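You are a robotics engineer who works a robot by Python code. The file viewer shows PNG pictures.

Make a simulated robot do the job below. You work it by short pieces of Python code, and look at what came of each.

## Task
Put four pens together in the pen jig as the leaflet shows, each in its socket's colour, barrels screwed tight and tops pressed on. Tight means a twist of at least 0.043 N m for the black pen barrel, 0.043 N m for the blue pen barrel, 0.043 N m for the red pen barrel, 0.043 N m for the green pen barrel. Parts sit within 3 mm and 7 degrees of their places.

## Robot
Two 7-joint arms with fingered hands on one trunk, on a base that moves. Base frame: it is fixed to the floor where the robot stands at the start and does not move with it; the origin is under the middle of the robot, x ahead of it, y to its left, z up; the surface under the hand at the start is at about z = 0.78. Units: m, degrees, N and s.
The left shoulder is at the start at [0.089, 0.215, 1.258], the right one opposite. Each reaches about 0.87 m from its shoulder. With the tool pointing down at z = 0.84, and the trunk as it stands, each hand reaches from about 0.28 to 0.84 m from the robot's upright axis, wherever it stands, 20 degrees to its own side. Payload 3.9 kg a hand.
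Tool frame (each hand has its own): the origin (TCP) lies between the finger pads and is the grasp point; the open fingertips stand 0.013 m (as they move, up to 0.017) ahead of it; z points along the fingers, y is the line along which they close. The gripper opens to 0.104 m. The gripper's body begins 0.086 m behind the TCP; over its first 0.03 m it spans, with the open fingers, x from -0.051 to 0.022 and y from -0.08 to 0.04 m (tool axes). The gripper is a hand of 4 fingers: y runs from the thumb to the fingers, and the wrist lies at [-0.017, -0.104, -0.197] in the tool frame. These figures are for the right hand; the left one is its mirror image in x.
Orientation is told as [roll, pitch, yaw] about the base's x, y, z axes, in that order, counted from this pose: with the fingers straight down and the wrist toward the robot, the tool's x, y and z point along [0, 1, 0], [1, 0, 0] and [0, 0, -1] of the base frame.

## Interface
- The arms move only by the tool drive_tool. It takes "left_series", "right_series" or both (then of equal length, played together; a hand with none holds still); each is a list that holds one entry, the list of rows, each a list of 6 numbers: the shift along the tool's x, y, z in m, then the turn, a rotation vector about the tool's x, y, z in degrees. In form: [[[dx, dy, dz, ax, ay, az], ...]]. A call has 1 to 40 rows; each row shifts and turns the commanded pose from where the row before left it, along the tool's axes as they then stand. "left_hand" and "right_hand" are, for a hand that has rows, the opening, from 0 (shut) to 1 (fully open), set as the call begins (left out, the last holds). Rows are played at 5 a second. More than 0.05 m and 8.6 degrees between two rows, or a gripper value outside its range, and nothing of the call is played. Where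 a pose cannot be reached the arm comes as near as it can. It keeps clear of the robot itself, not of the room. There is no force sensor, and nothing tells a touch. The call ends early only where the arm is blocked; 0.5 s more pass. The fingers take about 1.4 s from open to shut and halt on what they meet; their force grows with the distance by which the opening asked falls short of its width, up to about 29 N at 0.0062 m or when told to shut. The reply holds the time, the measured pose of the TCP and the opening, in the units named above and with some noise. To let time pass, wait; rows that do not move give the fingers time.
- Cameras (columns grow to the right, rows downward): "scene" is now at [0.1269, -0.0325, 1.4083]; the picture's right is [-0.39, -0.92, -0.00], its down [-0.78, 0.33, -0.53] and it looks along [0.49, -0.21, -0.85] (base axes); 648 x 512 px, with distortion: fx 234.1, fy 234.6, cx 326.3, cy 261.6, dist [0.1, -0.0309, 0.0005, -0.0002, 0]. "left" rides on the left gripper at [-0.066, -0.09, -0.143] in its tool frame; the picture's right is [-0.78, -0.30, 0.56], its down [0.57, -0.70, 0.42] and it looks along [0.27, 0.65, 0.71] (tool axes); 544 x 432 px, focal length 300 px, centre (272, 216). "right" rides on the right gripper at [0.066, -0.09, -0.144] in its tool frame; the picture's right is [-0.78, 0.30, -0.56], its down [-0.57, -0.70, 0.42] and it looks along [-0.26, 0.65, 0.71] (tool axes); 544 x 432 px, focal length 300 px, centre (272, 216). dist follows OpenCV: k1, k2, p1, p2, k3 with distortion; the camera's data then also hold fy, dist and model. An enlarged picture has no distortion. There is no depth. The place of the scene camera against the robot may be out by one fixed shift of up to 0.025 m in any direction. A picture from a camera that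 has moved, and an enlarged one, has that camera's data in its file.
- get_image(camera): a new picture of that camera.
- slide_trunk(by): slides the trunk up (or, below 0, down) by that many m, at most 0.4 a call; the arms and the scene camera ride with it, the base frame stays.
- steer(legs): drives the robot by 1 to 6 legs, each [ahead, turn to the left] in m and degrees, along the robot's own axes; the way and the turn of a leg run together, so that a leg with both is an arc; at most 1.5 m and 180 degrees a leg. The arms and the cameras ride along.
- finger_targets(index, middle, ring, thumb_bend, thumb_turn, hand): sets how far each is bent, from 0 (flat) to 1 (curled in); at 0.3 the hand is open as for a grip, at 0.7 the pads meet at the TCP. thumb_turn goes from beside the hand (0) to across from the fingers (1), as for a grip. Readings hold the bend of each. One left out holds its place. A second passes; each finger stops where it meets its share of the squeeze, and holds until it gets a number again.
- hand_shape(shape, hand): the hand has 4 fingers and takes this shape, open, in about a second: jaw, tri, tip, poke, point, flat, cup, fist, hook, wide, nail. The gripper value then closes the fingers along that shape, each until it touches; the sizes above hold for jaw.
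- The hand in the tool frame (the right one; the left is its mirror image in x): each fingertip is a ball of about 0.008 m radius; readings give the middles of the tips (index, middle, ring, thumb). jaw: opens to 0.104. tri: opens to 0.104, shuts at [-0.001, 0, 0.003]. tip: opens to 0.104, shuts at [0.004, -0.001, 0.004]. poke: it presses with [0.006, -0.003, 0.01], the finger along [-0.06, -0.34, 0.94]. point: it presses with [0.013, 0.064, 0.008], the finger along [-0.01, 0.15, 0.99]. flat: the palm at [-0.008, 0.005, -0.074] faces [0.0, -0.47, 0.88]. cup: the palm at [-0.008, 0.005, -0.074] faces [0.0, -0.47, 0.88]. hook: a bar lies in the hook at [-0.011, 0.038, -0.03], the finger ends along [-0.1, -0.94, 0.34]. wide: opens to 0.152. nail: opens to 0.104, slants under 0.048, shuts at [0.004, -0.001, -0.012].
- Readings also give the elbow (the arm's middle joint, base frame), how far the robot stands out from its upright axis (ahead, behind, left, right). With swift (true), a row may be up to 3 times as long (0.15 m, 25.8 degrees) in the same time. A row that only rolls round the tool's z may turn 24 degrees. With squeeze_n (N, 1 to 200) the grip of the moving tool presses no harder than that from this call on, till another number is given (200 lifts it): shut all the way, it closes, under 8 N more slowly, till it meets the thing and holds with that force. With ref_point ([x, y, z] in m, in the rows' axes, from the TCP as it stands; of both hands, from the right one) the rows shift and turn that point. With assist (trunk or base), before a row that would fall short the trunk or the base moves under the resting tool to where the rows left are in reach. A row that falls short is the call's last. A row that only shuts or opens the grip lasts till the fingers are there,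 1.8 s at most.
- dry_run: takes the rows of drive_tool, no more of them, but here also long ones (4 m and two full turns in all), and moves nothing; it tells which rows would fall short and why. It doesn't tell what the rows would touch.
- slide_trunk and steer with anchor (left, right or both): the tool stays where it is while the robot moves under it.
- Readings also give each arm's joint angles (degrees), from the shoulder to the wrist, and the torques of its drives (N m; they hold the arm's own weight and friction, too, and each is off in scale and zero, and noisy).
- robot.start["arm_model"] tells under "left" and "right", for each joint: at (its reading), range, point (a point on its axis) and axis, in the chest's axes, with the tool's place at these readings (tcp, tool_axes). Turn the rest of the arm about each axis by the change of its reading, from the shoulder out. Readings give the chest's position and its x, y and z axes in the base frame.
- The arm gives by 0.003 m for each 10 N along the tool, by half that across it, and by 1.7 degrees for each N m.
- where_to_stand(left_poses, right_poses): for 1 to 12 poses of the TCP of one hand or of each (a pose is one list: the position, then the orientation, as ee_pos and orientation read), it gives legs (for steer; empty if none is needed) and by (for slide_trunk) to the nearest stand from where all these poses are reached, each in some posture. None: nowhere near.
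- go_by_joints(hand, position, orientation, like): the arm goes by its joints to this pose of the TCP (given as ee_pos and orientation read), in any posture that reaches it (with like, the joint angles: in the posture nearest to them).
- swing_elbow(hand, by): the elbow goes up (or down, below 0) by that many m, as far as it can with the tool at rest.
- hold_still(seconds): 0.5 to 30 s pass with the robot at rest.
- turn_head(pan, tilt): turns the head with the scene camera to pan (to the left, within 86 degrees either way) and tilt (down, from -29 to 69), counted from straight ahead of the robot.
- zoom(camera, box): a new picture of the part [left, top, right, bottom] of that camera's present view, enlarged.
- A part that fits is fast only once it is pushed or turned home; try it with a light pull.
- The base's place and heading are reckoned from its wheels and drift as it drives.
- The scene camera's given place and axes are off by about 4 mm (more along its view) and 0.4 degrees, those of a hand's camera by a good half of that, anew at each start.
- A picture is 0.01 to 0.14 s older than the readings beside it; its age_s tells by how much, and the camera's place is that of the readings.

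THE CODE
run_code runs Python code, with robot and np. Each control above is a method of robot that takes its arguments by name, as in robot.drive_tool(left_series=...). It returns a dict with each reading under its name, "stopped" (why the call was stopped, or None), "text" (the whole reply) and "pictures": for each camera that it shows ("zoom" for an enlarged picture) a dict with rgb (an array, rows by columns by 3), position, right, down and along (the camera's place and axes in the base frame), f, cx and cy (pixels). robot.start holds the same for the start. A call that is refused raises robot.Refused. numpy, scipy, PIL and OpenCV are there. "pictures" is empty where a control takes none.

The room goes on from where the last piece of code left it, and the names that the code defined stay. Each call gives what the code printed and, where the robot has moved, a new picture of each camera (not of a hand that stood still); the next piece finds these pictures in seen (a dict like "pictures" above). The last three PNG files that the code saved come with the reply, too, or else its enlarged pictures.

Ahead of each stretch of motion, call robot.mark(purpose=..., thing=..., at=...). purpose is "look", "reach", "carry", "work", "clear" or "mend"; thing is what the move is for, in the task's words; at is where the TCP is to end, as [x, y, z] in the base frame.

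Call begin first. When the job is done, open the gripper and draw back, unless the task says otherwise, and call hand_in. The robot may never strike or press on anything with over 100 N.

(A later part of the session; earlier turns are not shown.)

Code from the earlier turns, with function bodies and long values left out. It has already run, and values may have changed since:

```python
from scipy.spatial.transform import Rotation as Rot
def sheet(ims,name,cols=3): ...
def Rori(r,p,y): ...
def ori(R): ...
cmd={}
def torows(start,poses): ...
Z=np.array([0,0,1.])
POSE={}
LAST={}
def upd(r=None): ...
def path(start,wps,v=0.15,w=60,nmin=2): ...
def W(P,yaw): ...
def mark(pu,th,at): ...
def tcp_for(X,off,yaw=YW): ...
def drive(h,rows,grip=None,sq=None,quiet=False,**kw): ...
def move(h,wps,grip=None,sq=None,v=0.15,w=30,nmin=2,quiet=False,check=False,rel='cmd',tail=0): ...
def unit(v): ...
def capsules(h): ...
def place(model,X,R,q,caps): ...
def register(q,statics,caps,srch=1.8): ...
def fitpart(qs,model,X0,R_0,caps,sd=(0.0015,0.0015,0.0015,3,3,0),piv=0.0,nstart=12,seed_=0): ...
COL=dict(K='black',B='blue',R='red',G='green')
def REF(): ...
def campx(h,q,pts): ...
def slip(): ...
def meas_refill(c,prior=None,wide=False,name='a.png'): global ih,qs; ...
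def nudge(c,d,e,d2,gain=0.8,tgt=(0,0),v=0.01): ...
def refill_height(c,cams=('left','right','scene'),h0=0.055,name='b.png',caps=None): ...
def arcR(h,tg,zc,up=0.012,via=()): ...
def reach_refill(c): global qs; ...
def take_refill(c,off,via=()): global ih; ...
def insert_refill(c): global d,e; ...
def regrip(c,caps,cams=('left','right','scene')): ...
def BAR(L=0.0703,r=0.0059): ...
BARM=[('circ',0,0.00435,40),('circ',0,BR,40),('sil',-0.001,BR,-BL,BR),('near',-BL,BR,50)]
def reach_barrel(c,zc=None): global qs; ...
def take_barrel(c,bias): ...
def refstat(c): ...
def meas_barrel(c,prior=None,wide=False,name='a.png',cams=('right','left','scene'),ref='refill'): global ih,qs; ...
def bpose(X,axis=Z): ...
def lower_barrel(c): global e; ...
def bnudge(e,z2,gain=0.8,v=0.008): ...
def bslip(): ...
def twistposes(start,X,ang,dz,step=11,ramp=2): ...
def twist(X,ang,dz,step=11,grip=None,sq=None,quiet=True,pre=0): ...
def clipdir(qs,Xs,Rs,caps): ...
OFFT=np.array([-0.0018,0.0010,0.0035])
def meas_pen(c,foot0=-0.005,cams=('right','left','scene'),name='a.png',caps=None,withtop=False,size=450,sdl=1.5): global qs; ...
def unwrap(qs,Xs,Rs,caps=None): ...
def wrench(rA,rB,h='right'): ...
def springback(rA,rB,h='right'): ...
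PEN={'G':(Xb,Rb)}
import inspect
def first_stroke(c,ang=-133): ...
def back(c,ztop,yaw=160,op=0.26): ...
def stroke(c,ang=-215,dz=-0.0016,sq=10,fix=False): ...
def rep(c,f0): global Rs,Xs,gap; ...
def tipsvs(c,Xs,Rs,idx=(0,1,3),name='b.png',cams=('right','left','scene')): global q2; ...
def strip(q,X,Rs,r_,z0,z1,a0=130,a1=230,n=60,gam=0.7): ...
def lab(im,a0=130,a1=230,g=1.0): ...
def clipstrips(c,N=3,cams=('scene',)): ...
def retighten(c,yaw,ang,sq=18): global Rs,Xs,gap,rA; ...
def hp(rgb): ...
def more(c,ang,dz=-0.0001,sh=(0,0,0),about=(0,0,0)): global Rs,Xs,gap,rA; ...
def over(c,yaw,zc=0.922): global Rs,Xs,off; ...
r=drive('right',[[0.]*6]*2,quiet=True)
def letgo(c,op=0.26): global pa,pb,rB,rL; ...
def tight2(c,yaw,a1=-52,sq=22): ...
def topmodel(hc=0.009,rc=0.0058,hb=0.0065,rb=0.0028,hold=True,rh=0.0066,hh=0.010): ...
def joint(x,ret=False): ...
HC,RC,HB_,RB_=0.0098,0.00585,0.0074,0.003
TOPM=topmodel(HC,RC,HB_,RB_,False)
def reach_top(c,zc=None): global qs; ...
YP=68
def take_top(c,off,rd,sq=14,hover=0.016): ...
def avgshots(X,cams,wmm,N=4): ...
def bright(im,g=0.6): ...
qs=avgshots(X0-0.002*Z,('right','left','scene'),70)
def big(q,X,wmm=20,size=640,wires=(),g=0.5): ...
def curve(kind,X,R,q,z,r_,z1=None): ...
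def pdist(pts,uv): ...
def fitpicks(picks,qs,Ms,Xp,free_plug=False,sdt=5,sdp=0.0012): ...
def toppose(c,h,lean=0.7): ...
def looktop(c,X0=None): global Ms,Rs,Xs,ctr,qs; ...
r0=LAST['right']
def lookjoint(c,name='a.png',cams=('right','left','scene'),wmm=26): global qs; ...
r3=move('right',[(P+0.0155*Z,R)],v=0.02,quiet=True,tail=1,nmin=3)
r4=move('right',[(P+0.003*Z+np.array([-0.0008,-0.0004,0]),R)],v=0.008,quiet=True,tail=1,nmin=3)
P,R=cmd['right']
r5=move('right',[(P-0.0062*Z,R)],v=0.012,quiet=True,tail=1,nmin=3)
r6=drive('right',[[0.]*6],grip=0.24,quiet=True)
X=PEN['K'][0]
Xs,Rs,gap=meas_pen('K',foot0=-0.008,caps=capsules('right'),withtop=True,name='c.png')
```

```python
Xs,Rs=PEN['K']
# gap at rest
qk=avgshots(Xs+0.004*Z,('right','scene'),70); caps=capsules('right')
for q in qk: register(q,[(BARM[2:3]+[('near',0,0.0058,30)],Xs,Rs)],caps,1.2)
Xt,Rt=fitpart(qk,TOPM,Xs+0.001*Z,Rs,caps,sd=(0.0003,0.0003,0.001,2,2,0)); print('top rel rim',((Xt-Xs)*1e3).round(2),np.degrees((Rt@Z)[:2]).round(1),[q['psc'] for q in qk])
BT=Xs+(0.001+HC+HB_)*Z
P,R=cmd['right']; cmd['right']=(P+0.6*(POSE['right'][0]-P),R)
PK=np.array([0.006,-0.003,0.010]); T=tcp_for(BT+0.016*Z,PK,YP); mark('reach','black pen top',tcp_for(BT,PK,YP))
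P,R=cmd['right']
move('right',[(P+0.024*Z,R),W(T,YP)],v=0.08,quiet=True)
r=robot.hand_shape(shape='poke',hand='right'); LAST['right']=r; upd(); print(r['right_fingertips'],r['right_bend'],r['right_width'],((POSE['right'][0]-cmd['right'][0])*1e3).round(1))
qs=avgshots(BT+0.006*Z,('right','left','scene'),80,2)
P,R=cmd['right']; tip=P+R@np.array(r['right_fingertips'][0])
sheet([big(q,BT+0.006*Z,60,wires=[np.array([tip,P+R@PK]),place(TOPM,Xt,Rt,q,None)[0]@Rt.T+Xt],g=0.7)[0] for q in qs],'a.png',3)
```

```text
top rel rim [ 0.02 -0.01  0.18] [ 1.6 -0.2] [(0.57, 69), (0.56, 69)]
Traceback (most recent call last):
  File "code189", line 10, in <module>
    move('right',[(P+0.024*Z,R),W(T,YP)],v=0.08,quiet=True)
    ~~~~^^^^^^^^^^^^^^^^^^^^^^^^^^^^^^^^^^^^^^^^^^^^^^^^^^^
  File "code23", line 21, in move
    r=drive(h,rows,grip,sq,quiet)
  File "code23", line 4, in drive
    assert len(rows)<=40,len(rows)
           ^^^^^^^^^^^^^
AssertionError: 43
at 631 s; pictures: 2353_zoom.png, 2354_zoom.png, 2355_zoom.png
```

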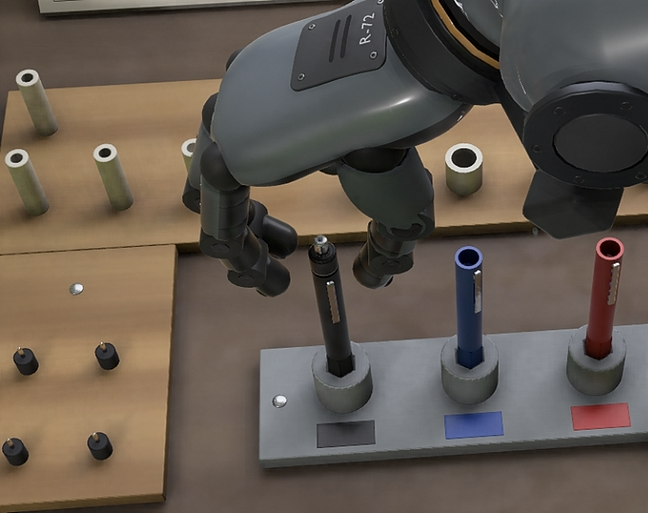

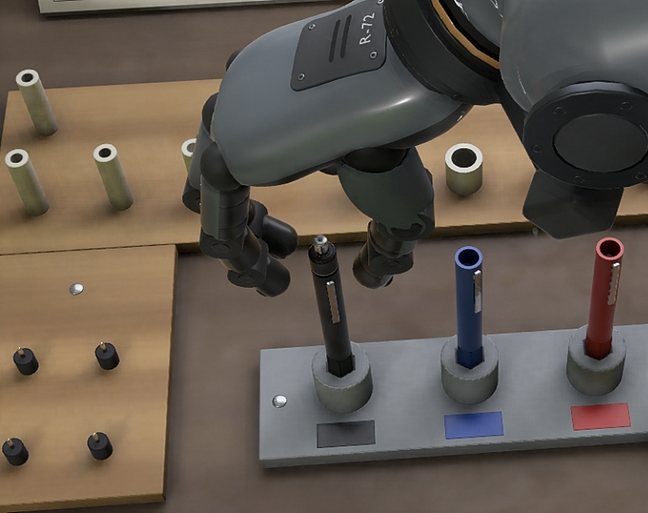

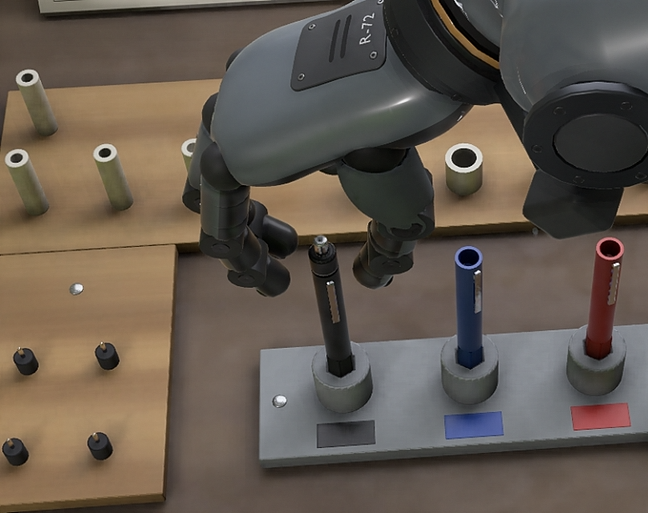

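```python
print(BT,T,P,ori(R),YP,PK,HC,HB_)
sheet([big(q,Xs+0.004*Z,26,wires=[q['part'],q['static']],g=0.6)[0] for q in qk],'a.png',2)
```

```text
[ 0.4062 -0.064   0.9134] [ 0.4012 -0.0688  0.9196] [ 0.4023 -0.0636  0.9043] [-179.8746    2.7195  157.9894] 68 [ 0.006 -0.003  0.01 ] 0.0098 0.0074
at 631 s; pictures: a.png
```

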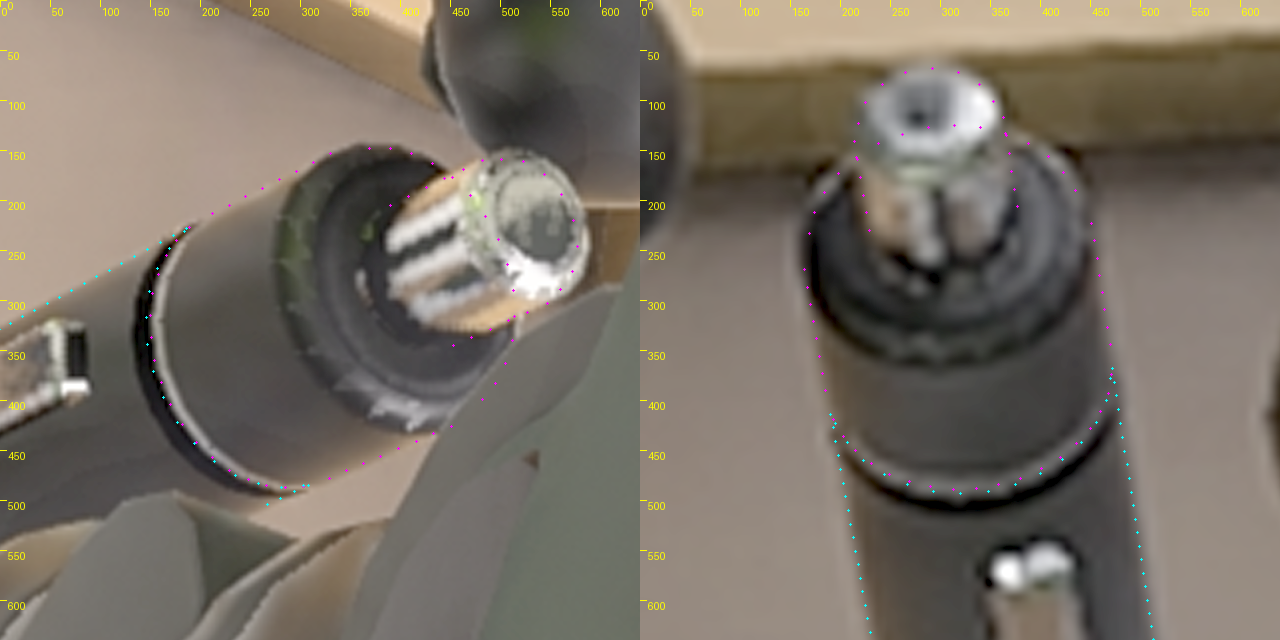

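```python
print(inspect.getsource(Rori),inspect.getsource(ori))
R0=np.array([[0,1,0],[1,0,0],[0,0,-1.]])
print(ori(cmd['right'][1]),LAST['right']['right_orientation'],Rori(0,0,68))
import types
used=set()
for k,f in list(globals().items()):
    if isinstance(f,types.FunctionType) and f.__code__.co_filename.startswith('code'):
        st=[f.__code__]
        while st:
            co=st.pop(); used|=set(co.co_names); st+=[c for c in co.co_consts if isinstance(c,types.CodeType)]
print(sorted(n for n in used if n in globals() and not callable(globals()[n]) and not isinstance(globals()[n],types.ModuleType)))
```

```text
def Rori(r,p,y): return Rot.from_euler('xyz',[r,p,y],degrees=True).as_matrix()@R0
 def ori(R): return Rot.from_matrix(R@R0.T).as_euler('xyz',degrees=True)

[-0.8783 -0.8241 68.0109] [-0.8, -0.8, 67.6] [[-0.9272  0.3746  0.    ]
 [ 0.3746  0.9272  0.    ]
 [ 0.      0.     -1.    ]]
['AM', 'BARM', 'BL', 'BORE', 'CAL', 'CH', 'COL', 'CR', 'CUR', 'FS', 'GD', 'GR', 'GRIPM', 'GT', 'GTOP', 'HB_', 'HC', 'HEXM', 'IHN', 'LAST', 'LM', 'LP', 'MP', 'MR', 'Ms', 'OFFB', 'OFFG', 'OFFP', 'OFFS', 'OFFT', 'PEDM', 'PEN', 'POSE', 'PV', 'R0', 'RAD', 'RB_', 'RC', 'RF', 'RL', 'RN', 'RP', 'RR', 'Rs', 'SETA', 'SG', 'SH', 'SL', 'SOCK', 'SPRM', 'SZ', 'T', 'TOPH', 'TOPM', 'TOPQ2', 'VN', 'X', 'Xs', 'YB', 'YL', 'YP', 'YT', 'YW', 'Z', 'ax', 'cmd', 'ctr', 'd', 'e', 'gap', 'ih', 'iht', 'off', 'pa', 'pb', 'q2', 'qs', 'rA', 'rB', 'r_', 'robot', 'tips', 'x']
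at 631 s; pictures: none, as the robot has not moved
```

```python
T=tcp_for(BT+0.016*Z,PK,YP); mark('reach','black pen top',tcp_for(BT,PK,YP))
P,R=cmd['right']; print(P,T)
move('right',[(P+0.022*Z,R),W(T,YP)],v=0.08,quiet=True,check=True)
r=robot.hand_shape(shape='poke',hand='right'); LAST['right']=r; upd(); print(r['right_fingertips'],r['right_bend'],r['right_width'],((POSE['right'][0]-cmd['right'][0])*1e3).round(1))
qs=avgshots(BT+0.008*Z,('right','left','scene'),80,2)
P,R=cmd['right']; tip=P+R@np.array(r['right_fingertips'][0])
Xt=Xs+0.0011*Z; Rt=Rs
sheet([big(q,BT+0.008*Z,60,wires=[np.array([tip,P+R@PK]),place(TOPM,Xt,Rt,q,None)[0]@Rt.T+Xt],g=0.7)[0] for q in qs],'a.png',3)
```

```text
[ 0.4023 -0.0636  0.9043] [ 0.4129 -0.0634  0.9394]
[[0.0063, -0.004, 0.0016], [-0.0109, -0.0026, -0.0431], [-0.03, -0.0072, -0.0507], [0.018, 0.0006, -0.0339]] [0.72, 0.91, 0.93, 1.0, 0.86] 0.0003 [-0.2  0.5  1. ]
at 634 s; pictures: scene, right, a.png
```

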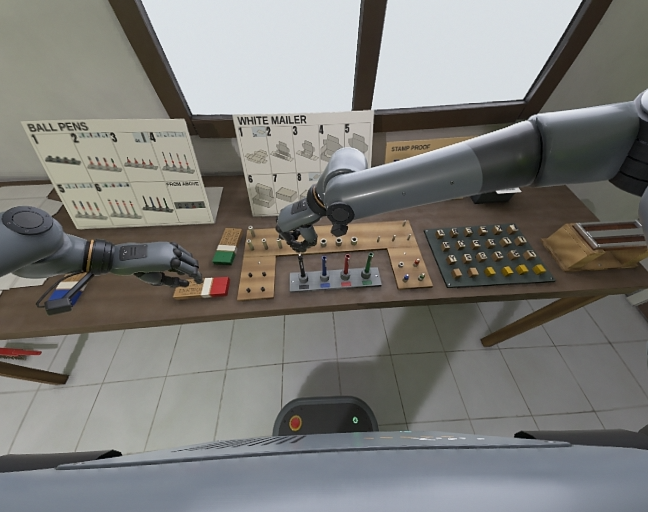

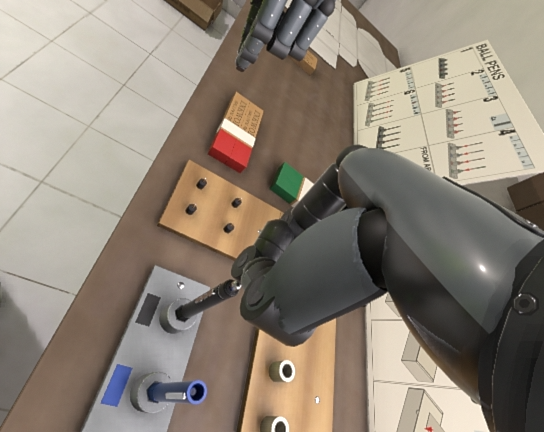

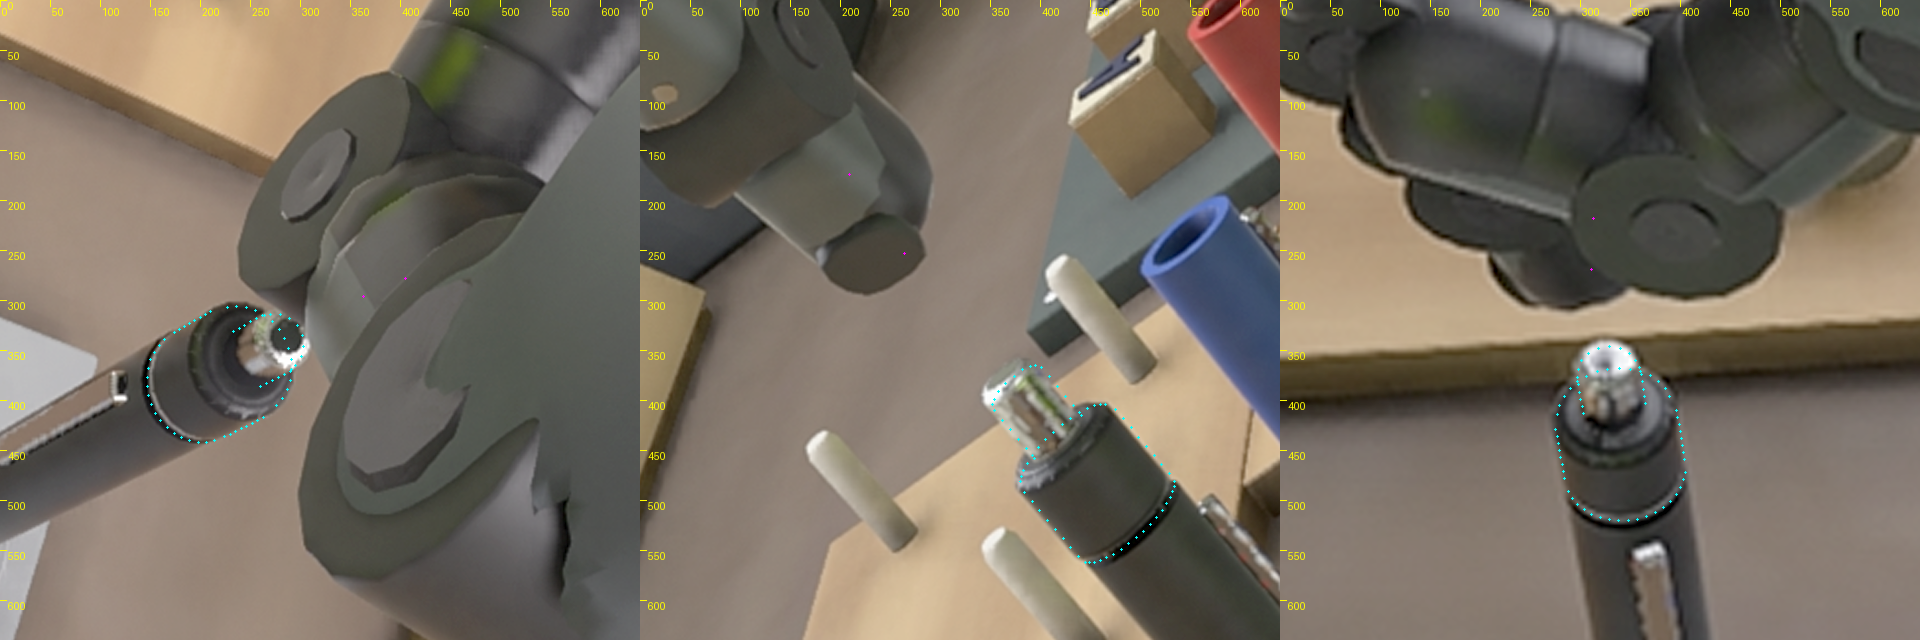

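```python
P,R=cmd['right']; cmd['right']=(P+np.array([-0.0002,0.0004,0.001]),R)
PK=np.array([0.0063,-0.0036,0.0096]); T=tcp_for(BT,PK,YP); FF=np.array([-0.035,-0.25,-1.0])
r0=LAST['right']; mark('work','black pen top',T+FF*0.012)
rows=torows(cmd['right'],path(cmd['right'],[W(T+0.006*Z,YP),W(T+0.001*Z,YP)],0.04,30,3))
st=W(T+0.001*Z,YP); rows+=torows(st,path(st,[W(T-0.001*Z,YP),W(T+FF*0.012,YP)],0.014,30,3))+[[0.]*6]
r1=drive('right',rows,quiet=True); wrench(r1,r0); print(r1['right_fingertips'][0],((POSE['right'][0]-cmd['right'][0])*1e3).round(1),'TCP rel contact',((POSE['right'][0]-T)*1e3).round(1))
def lookpress(c,name='a.png'):
    X=PEN[c][0]; qs=avgshots(X+0.012*Z,('right','left','scene'),70,2)
    sheet([big(q,X+0.010*Z,40,wires=[place(BARM[2:3],X,PEN[c][1],q,None)[0]@PEN[c][1].T+X],g=0.6)[0] for q in qs],name,3)
lookpress('K')
```

```text
dtorque [ 0.55  0.03 -0.11  0.76  0.07  0.01  0.07] F [-2.2 -0.2  1.5] M [-0.035 -0.219 -0.155] sd Mz 0.074
[0.0055, -0.0105, -0.0011] [ 1.9 -0.5 -0. ] TCP rel contact [  1.5  -3.5 -12. ]
at 637 s; pictures: scene, right, a.png
```

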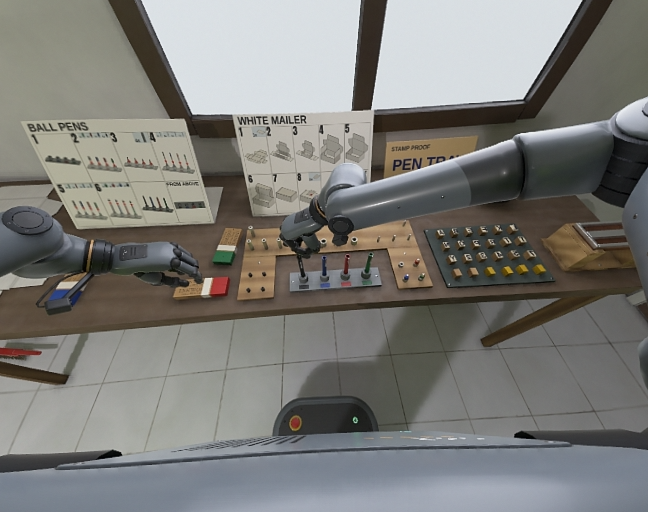

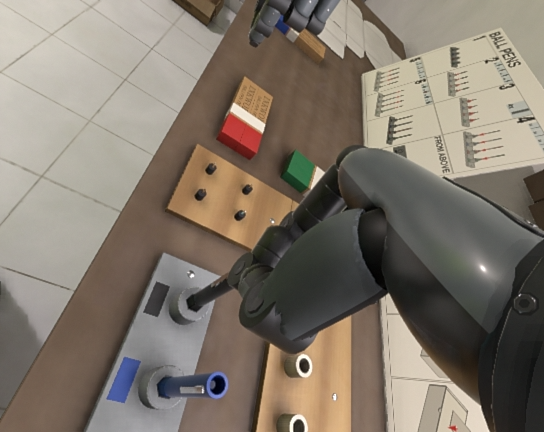

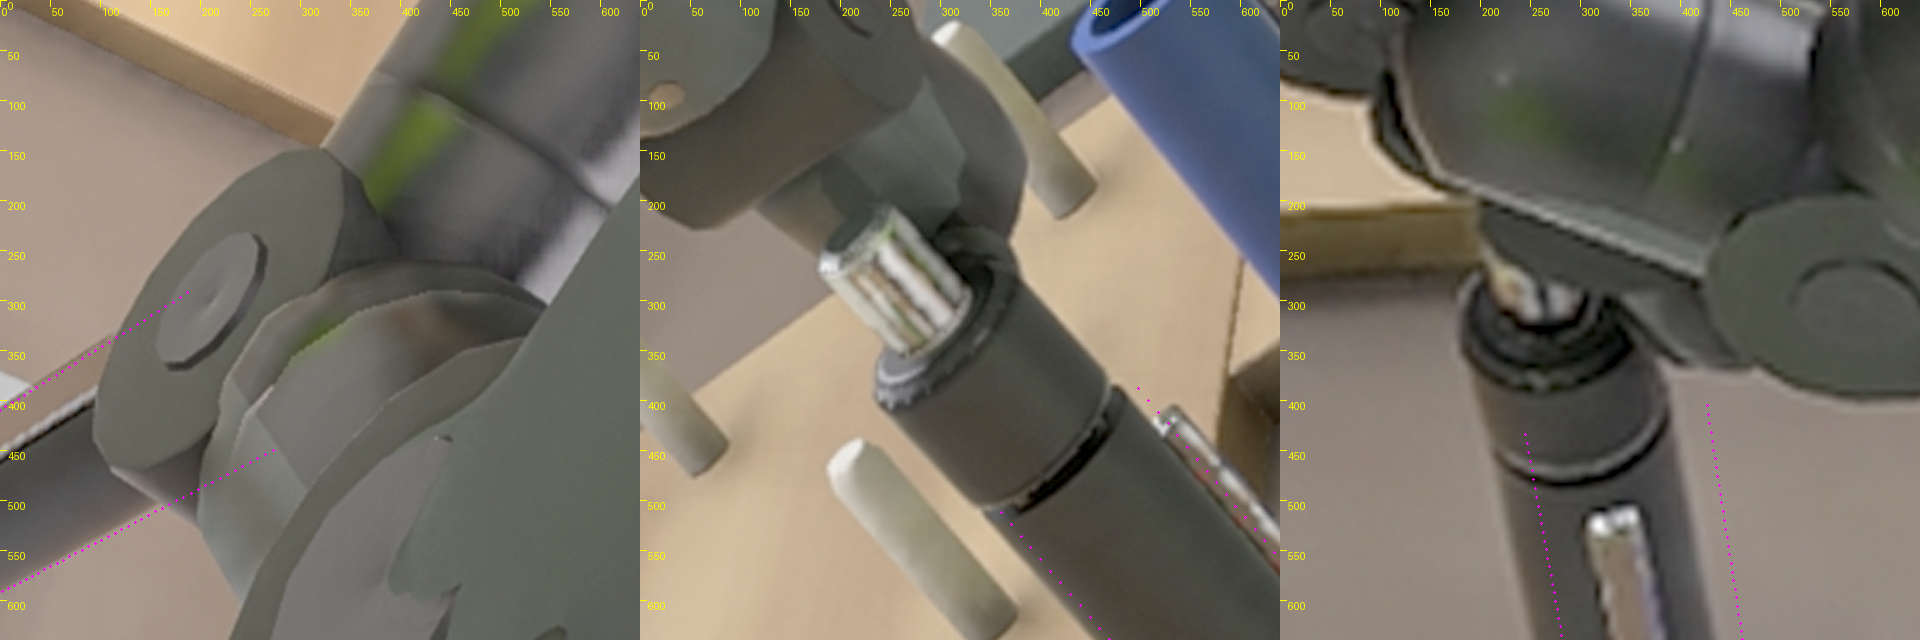

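```python
print(r1['right_fingertips'],r1['right_bend'],r1['right_width'],r1['right_shape'])
P,R=cmd['right']; mark('mend','black pen top',T+0.008*Z)
r2=move('right',[(P+np.array([-0.0005,-0.002,0.008]),R),W(T+0.008*Z+np.array([-0.0005,-0.003,0]),YP)],v=0.04,quiet=True,tail=1)
print(r2['right_fingertips'],r2['right_bend'],r2['right_width'],((POSE['right'][0]-cmd['right'][0])*1e3).round(1))
PEN['K']=meas_pen('K',foot0=-0.008,cams=('left','scene'),withtop=True,name=None,caps=[])[:2]
lookpress('K')
```

```text
[[0.0055, -0.0105, -0.0011], [-0.0115, -0.0044, -0.0454], [-0.03, -0.0077, -0.053], [0.0168, -0.003, -0.0347]] [0.74, 0.93, 0.95, 1.0, 0.86] 0.0003 poke
[[0.0055, -0.0105, -0.0011], [-0.0115, -0.0044, -0.0454], [-0.03, -0.0077, -0.053], [0.0168, -0.003, -0.0347]] [0.74, 0.93, 0.95, 1.0, 0.86] 0.0003 [-0.6 -1.2 -0.5]
K barrel top rel socket [-0.13 -0.25 84.25] lean [0. 0.] grip top z 22.30 gap -0.05 hex yaw -1.9 clip (np.float32(26.554508), np.float64(204.0)) [0.63, 0.69] [0.49, 0.56]
at 638 s; pictures: scene, right, a.png
```

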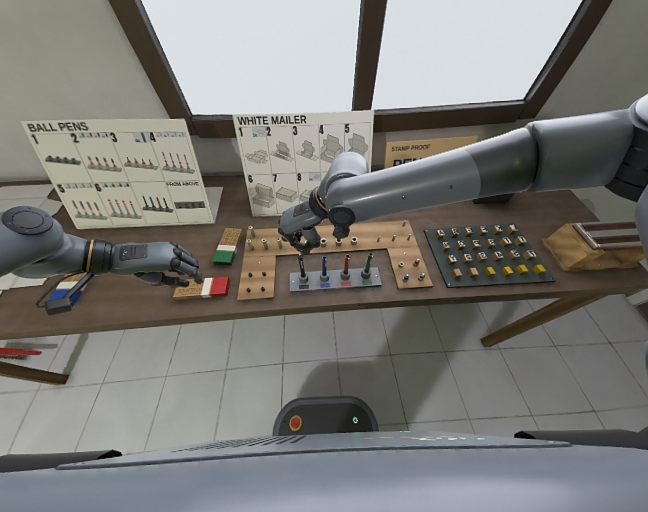

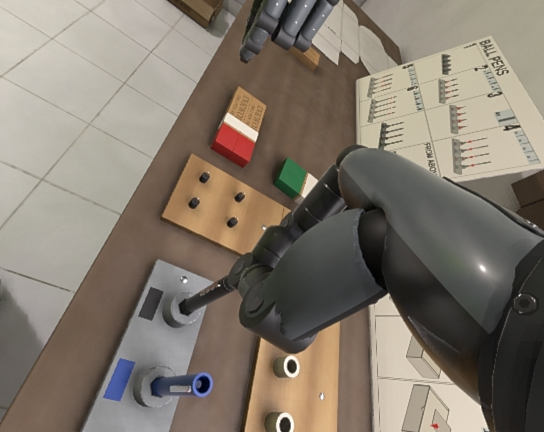

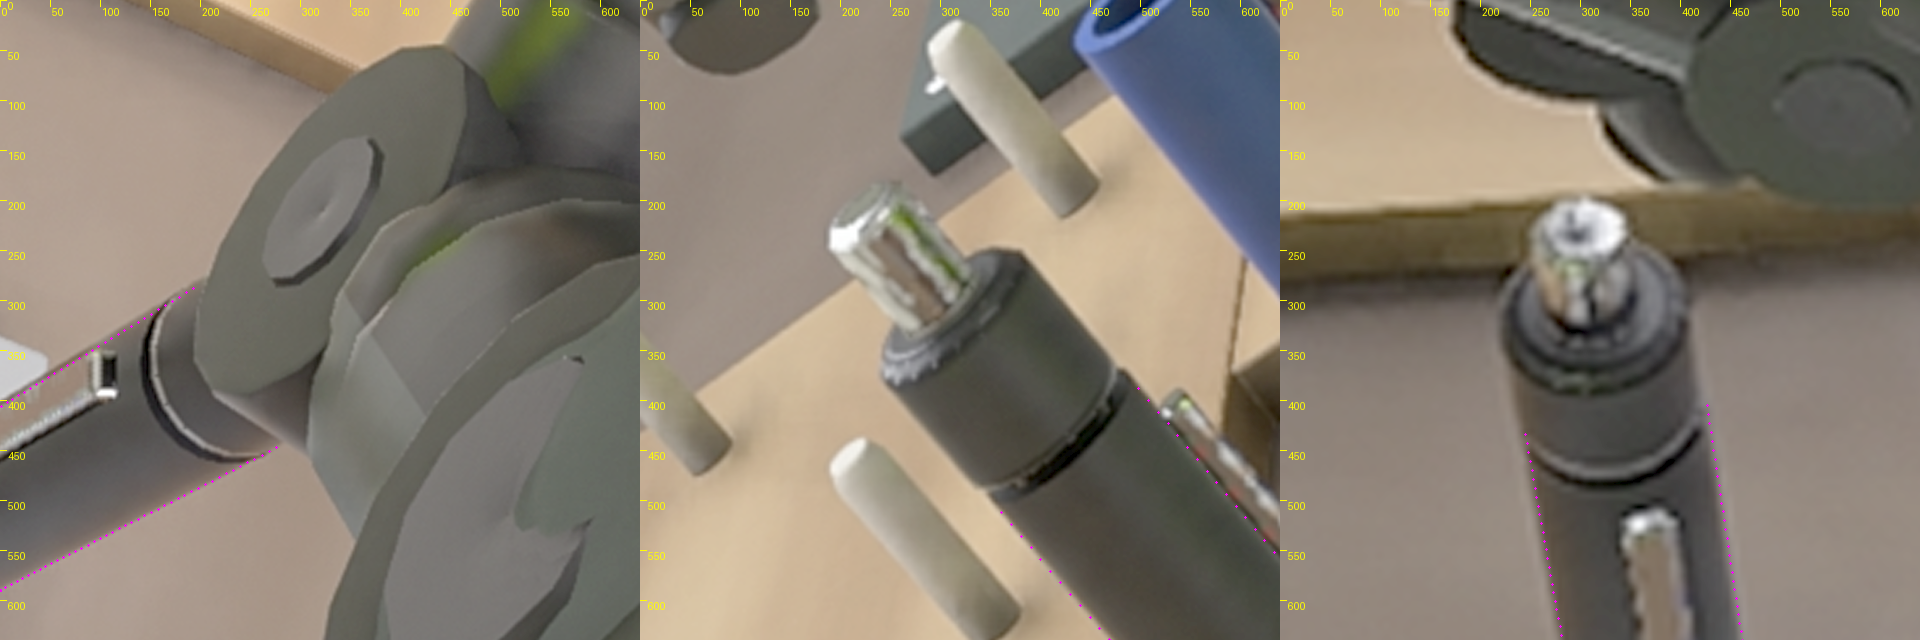

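```python
P,R=cmd['right']; cmd['right']=(P+np.array([-0.0003,-0.0006,-0.0003]),R)
BALL=np.array([0.0056,-0.0104,-0.001]); Rv=Rori(0,0,YP); RPK=Rot.align_vectors([-Z],[Rv@unit([-0.04,-0.40,0.91])])[0].as_matrix()@Rv
print(ori(RPK))
def pokepose(c,h,gap=0.0011,side=(0,0,0)):
    Xs,Rs=PEN[c]; return (Xs+Rs@Z*(gap+HC+HB_)+(0.008+h)*Z+side-RPK@BALL,RPK)
mark('mend','black pen top',pokepose('K',0)[0])
P,R=cmd['right']; b0=P+R@BALL; T1=pokepose('K',0.004); b1=T1[0]+RPK@BALL; print((b0-b1)*1e3)
Rm=Rot.from_rotvec(0.5*Rot.from_matrix(RPK@R.T).as_rotvec()).as_matrix()@R
r0=move('right',[((b0+b1)/2+0.001*Z-Rm@BALL,Rm),T1],v=0.05,w=25,quiet=True,check=True,tail=1)
print(r0['right_fingertips'][0],r0['right_joint angles'],((POSE['right'][0]-cmd['right'][0])*1e3).round(1))
def lookpoke(c,name='a.png'):
    global qs
    Xs,Rs=PEN[c]; qs=avgshots(Xs+0.016*Z,('right','left','scene'),70,2); P,R=POSE['right']; b=P+R@np.array(LAST['right']['right_fingertips'][0]); ims=[]
    print('ball over button mm',((b-(Xs+Rs@Z*(0.0011+HC+HB_)))*1e3).round(1))
    for q in qs:
        d=unit(q['position']-b); u=unit(np.cross(d,Z)); v=np.cross(d,u); a=np.linspace(0,2*np.pi,40)
        ims.append(big(q,Xs+0.016*Z,44,wires=[b+0.008*(np.outer(np.cos(a),u)+np.outer(np.sin(a),v)),np.vstack([place(BARM[2:3],Xs,Rs,q,None)[0]@Rs.T+Xs,place(TOPM,Xs,Rs,q,None)[0]@Rs.T+Xs+0.0011*Z])],g=0.6)[0])
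    sheet(ims,name,3)
lookpoke('K')
```

```text
[  2.5169 -23.708   67.4716]
[ -2.881  -10.0907   6.0876]
[0.0055, -0.0105, -0.0011] [64.7, 54.3, -79.4, 111.5, 109.8, -19.3, -37.2] [ 1.8 -0.  -0.6]
ball over button mm [ 1.8 -0.1 11.4]
at 640 s; pictures: scene, right, a.png
```

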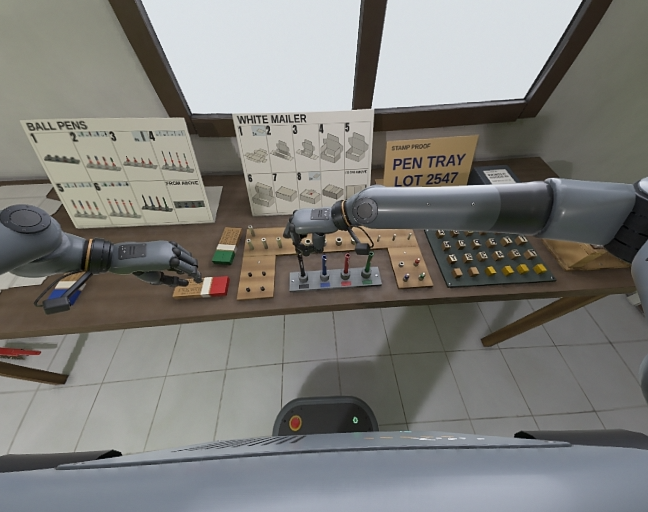

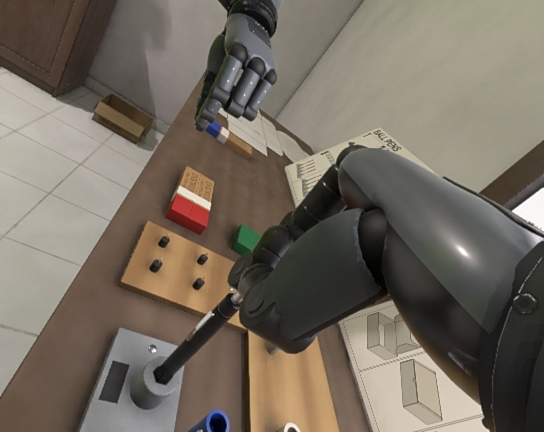

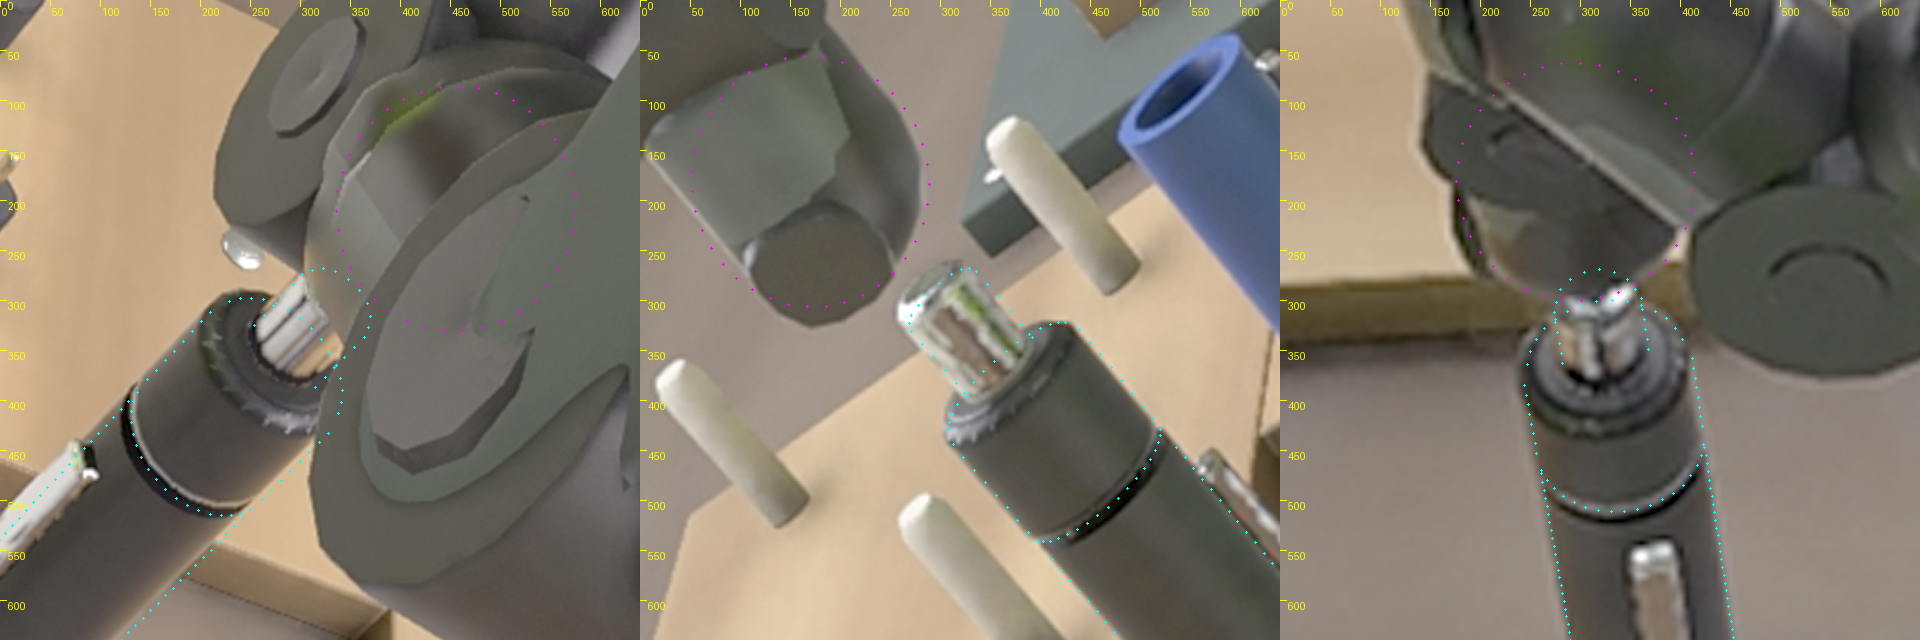

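```python
P,R=cmd['right']; cmd['right']=(P+np.array([0.0021,0.0001,-0.0005]),R)
T,_=pokepose('K',0); mark('work','black pen top',T+FF*0.010)
FF=np.array([-0.03,-0.22,-1.0])
rows=torows(cmd['right'],path(cmd['right'],[(T+0.0015*Z,RPK),(T-0.002*Z,RPK),(T-0.002*Z+FF*0.009,RPK)],0.012,30,3))+[[0.]*6]
r1=drive('right',rows,quiet=True); wrench(r1,r0); print(r1['right_fingertips'][0],((POSE['right'][0]-cmd['right'][0])*1e3).round(1),'TCP rel contact',((POSE['right'][0]-T)*1e3).round(1))
lookpoke('K')
```

```text
dtorque [-0.18  0.71 -0.06  0.47 -0.03  0.12 -0.02] F [-2.7 -1.   1.2] M [-0.051 -0.401 -0.499] sd Mz 0.138
[0.0068, 0.0072, 0.0054] [-0.3  0.3 -0.1] TCP rel contact [ -0.6  -1.7 -11.1]
ball over button mm [ 5.3 16.2 -1.9]
at 643 s; pictures: scene, right, a.png
```

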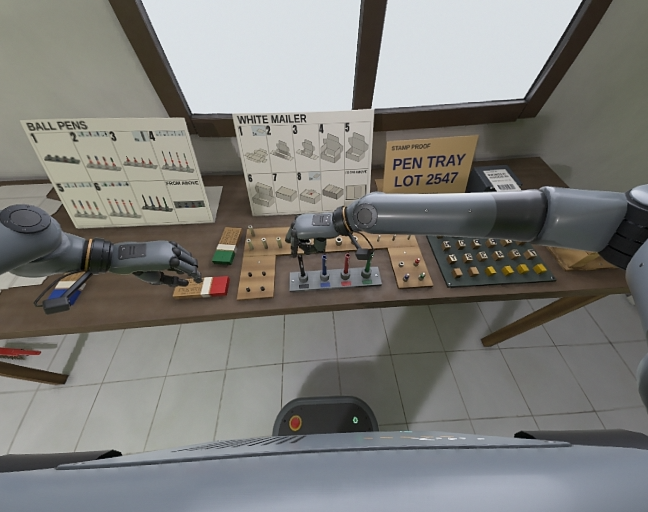

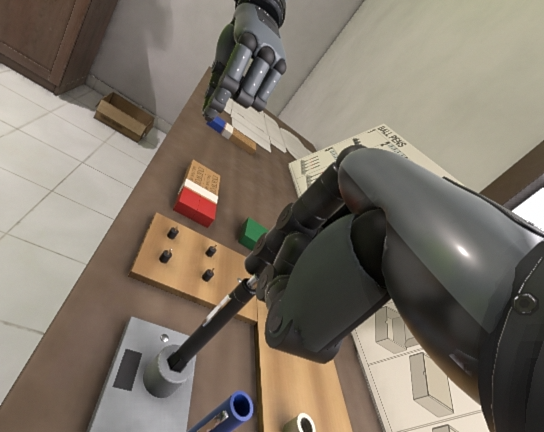

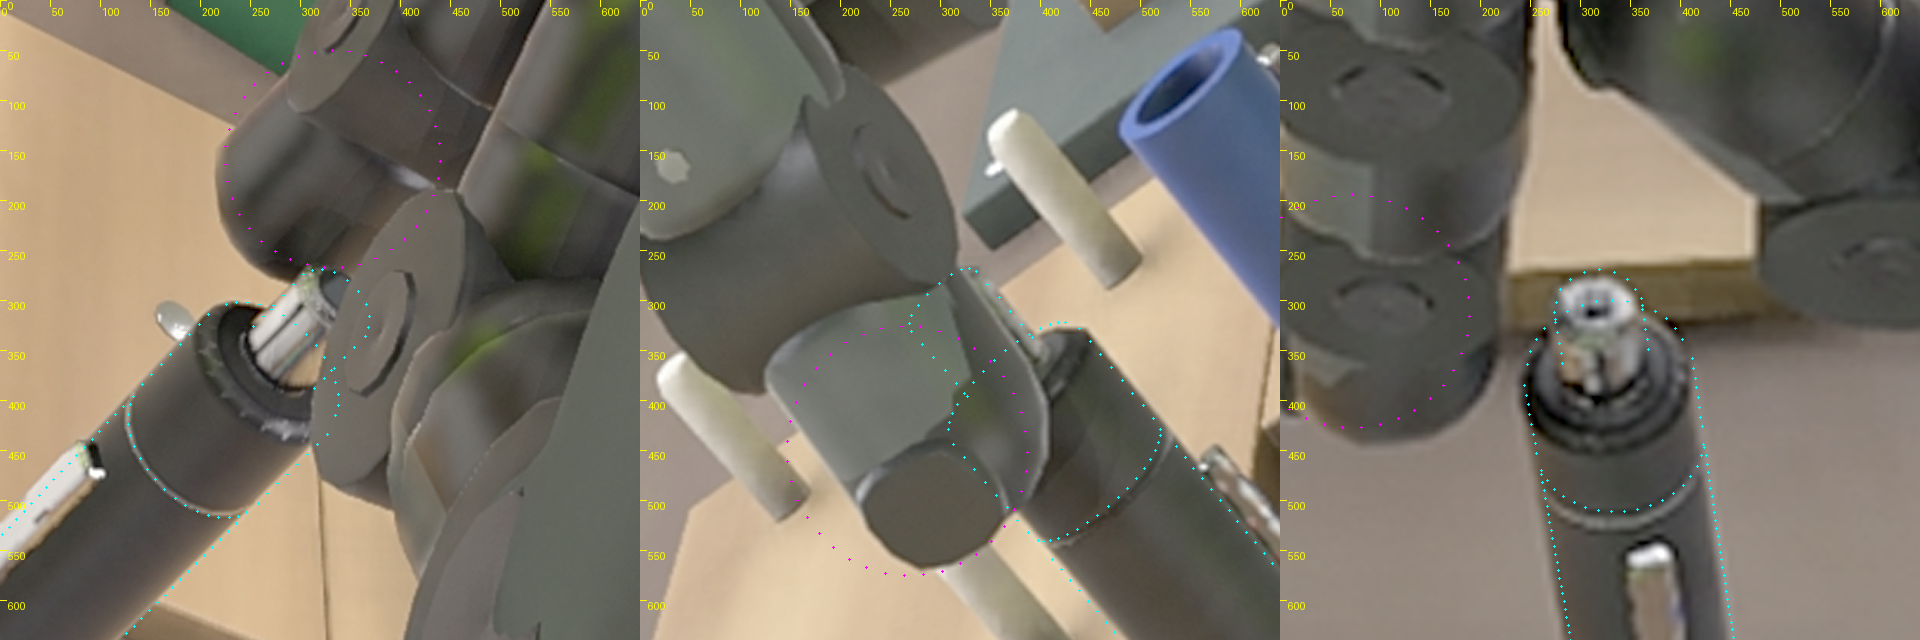

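```python
print(r1['right_fingertips'],r1['right_bend'],r1['right_width'],r1['right_shape'],r1['stopped'])
Xs,Rs=PEN['K']; GP=0.0072
Tg=tcp_for(Xs+GP*Z,OFFT,YP); mark('reach','black pen top',Tg)
P,R=cmd['right']
move('right',[(P+0.014*Z,R),W(Tg+0.034*Z,YP)],v=0.08,w=30,quiet=True,check=True)
r=robot.hand_shape(shape='tri',hand='right'); LAST['right']=r; upd(); print(r['right_fingertips'],r['right_width'])
PEN['K']=meas_pen('K',foot0=-0.008,cams=('left','scene'),withtop=True,name=None,caps=[])[:2]
lookpress('K')
```

```text
[[0.0068, 0.0072, 0.0054], [-0.0115, -0.0044, -0.0454], [-0.03, -0.0077, -0.053], [0.0069, -0.0032, -0.0405]] [0.66, 0.93, 0.95, 1.0, 1.0] 0.0003 poke None
[[0.0121, 0.0578, 0.0025], [-0.0113, 0.0539, 0.0043], [-0.03, -0.0077, -0.053], [-0.0004, -0.0581, 0.0024]] 0.0943
K barrel top rel socket [-0.03 -0.54 84.49] lean [-0.  -0.5] grip top z 22.39 gap 0.10 hex yaw -2.4 clip (np.float32(29.544552), np.float64(204.0)) [0.62, 0.69] [0.49, 0.55]
at 652 s; pictures: scene, right, a.png
```

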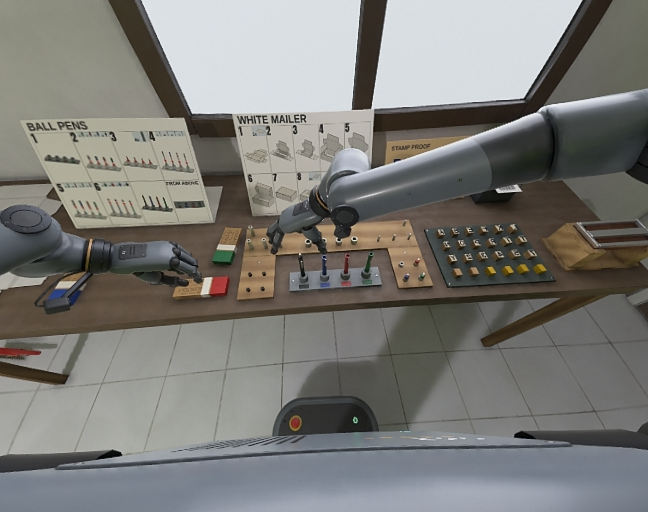

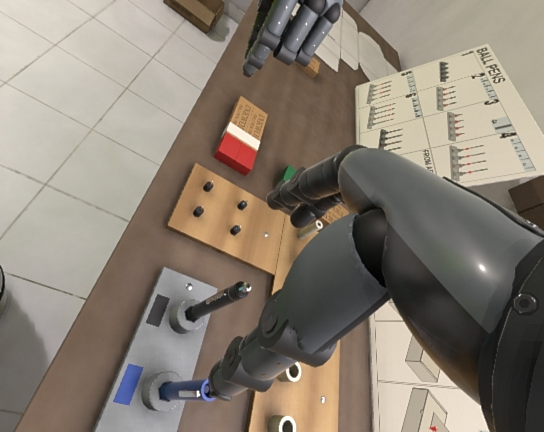

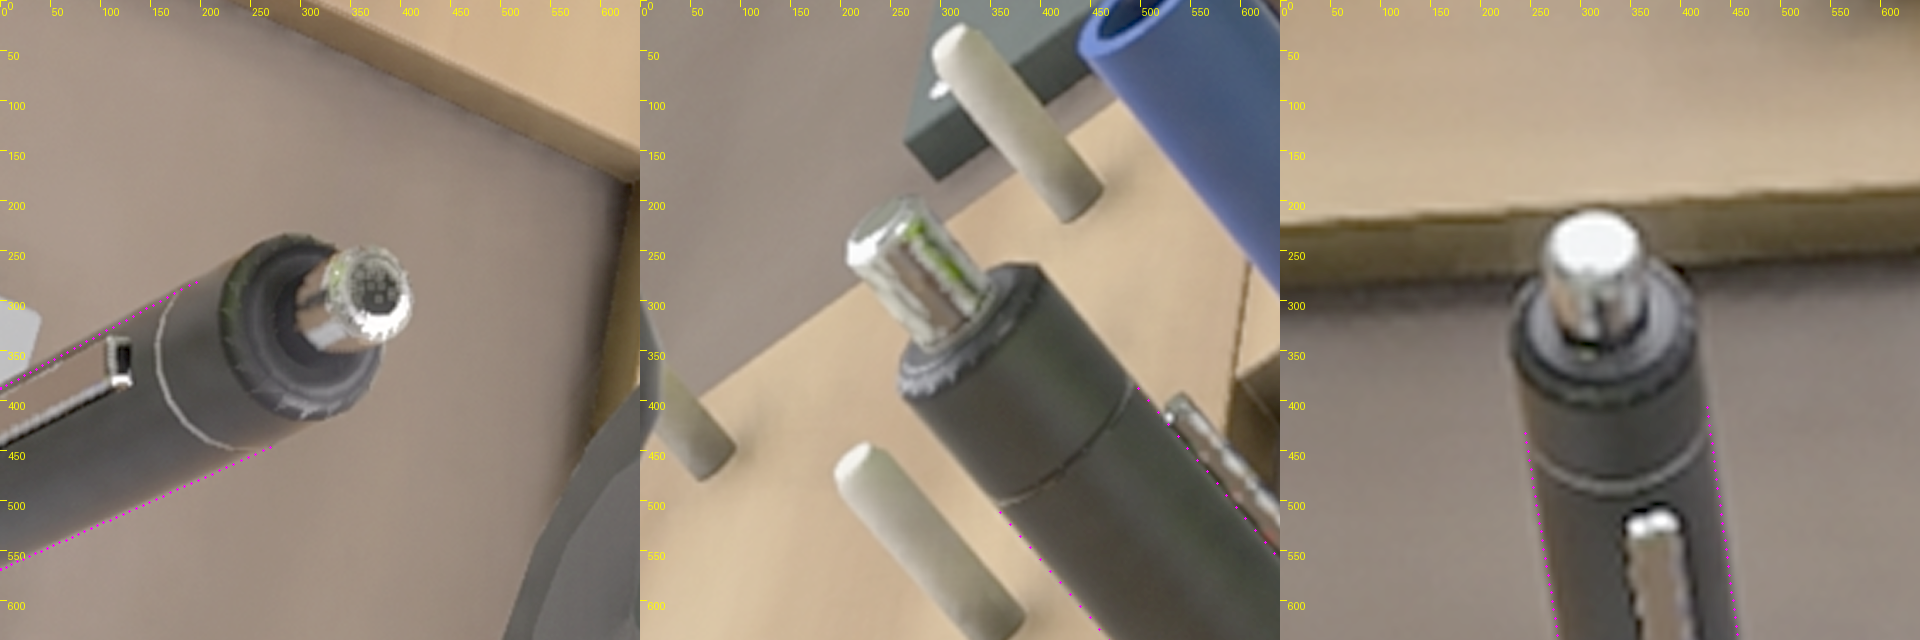

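```python
def pull(c,sq=8,lift=0.003):
    global r0,r1
    r0=drive('right',[[0.]*6],grip=0,sq=sq,quiet=True); print(r0['right_fingertips'])
    P,R=cmd['right']; mark('work',COL[c]+' pen top',P+lift*Z)
    r1=move('right',[(P+lift*Z,R)],v=0.008,quiet=True,tail=1,nmin=3); print(r1['right_fingertips'])
    lookjoint(c,'b.png')
    X=PEN[c][0]; meas_pen(c,foot0=-0.008+lift,caps=capsules('right')+[(X,X+0.012*Z,0.0062)],withtop=True)
P,R=cmd['right']; print(((POSE['right'][0]-P)*1e3).round(1)); cmd['right']=(P+0.7*(POSE['right'][0]-P),R)
Xs,Rs=PEN['K']; Tg=tcp_for(Xs+GP*Z,np.array([-0.0016,0.0005,0.0035]),YP)
rows=[[0.]*6]*2+torows(cmd['right'],path(cmd['right'],[W(Tg+0.016*Z,YP),W(Tg,YP)],0.04,30,3))
drive('right',rows,grip=0.22,quiet=True); print(((POSE['right'][0]-cmd['right'][0])*1e3).round(1))
pull('K')
```

```text
[ 0.4  0.5 -0.8]
[-0.7  0.1 -0.1]
[[0.0065, 0.0086, 0.0038], [-0.0114, 0.0107, 0.0046], [-0.0295, -0.0071, -0.0541], [-0.0005, -0.0125, 0.0035]]
[[0.0065, 0.0086, 0.0038], [-0.0114, 0.0107, 0.0046], [-0.0301, -0.0056, -0.0626], [0.0006, -0.0111, 0.003]]
K barrel top rel socket [ 0.41 -0.45 86.11] lean [ 0.3 -0.2] grip top z 24.08 gap 0.03 hex yaw 2.0 clip (np.float32(24.501396), np.float64(184.0)) [0.66, 0.6, 0.64] [0.37, 0.49, 0.56]
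at 659 s; pictures: scene, right, b.png, a.png
```

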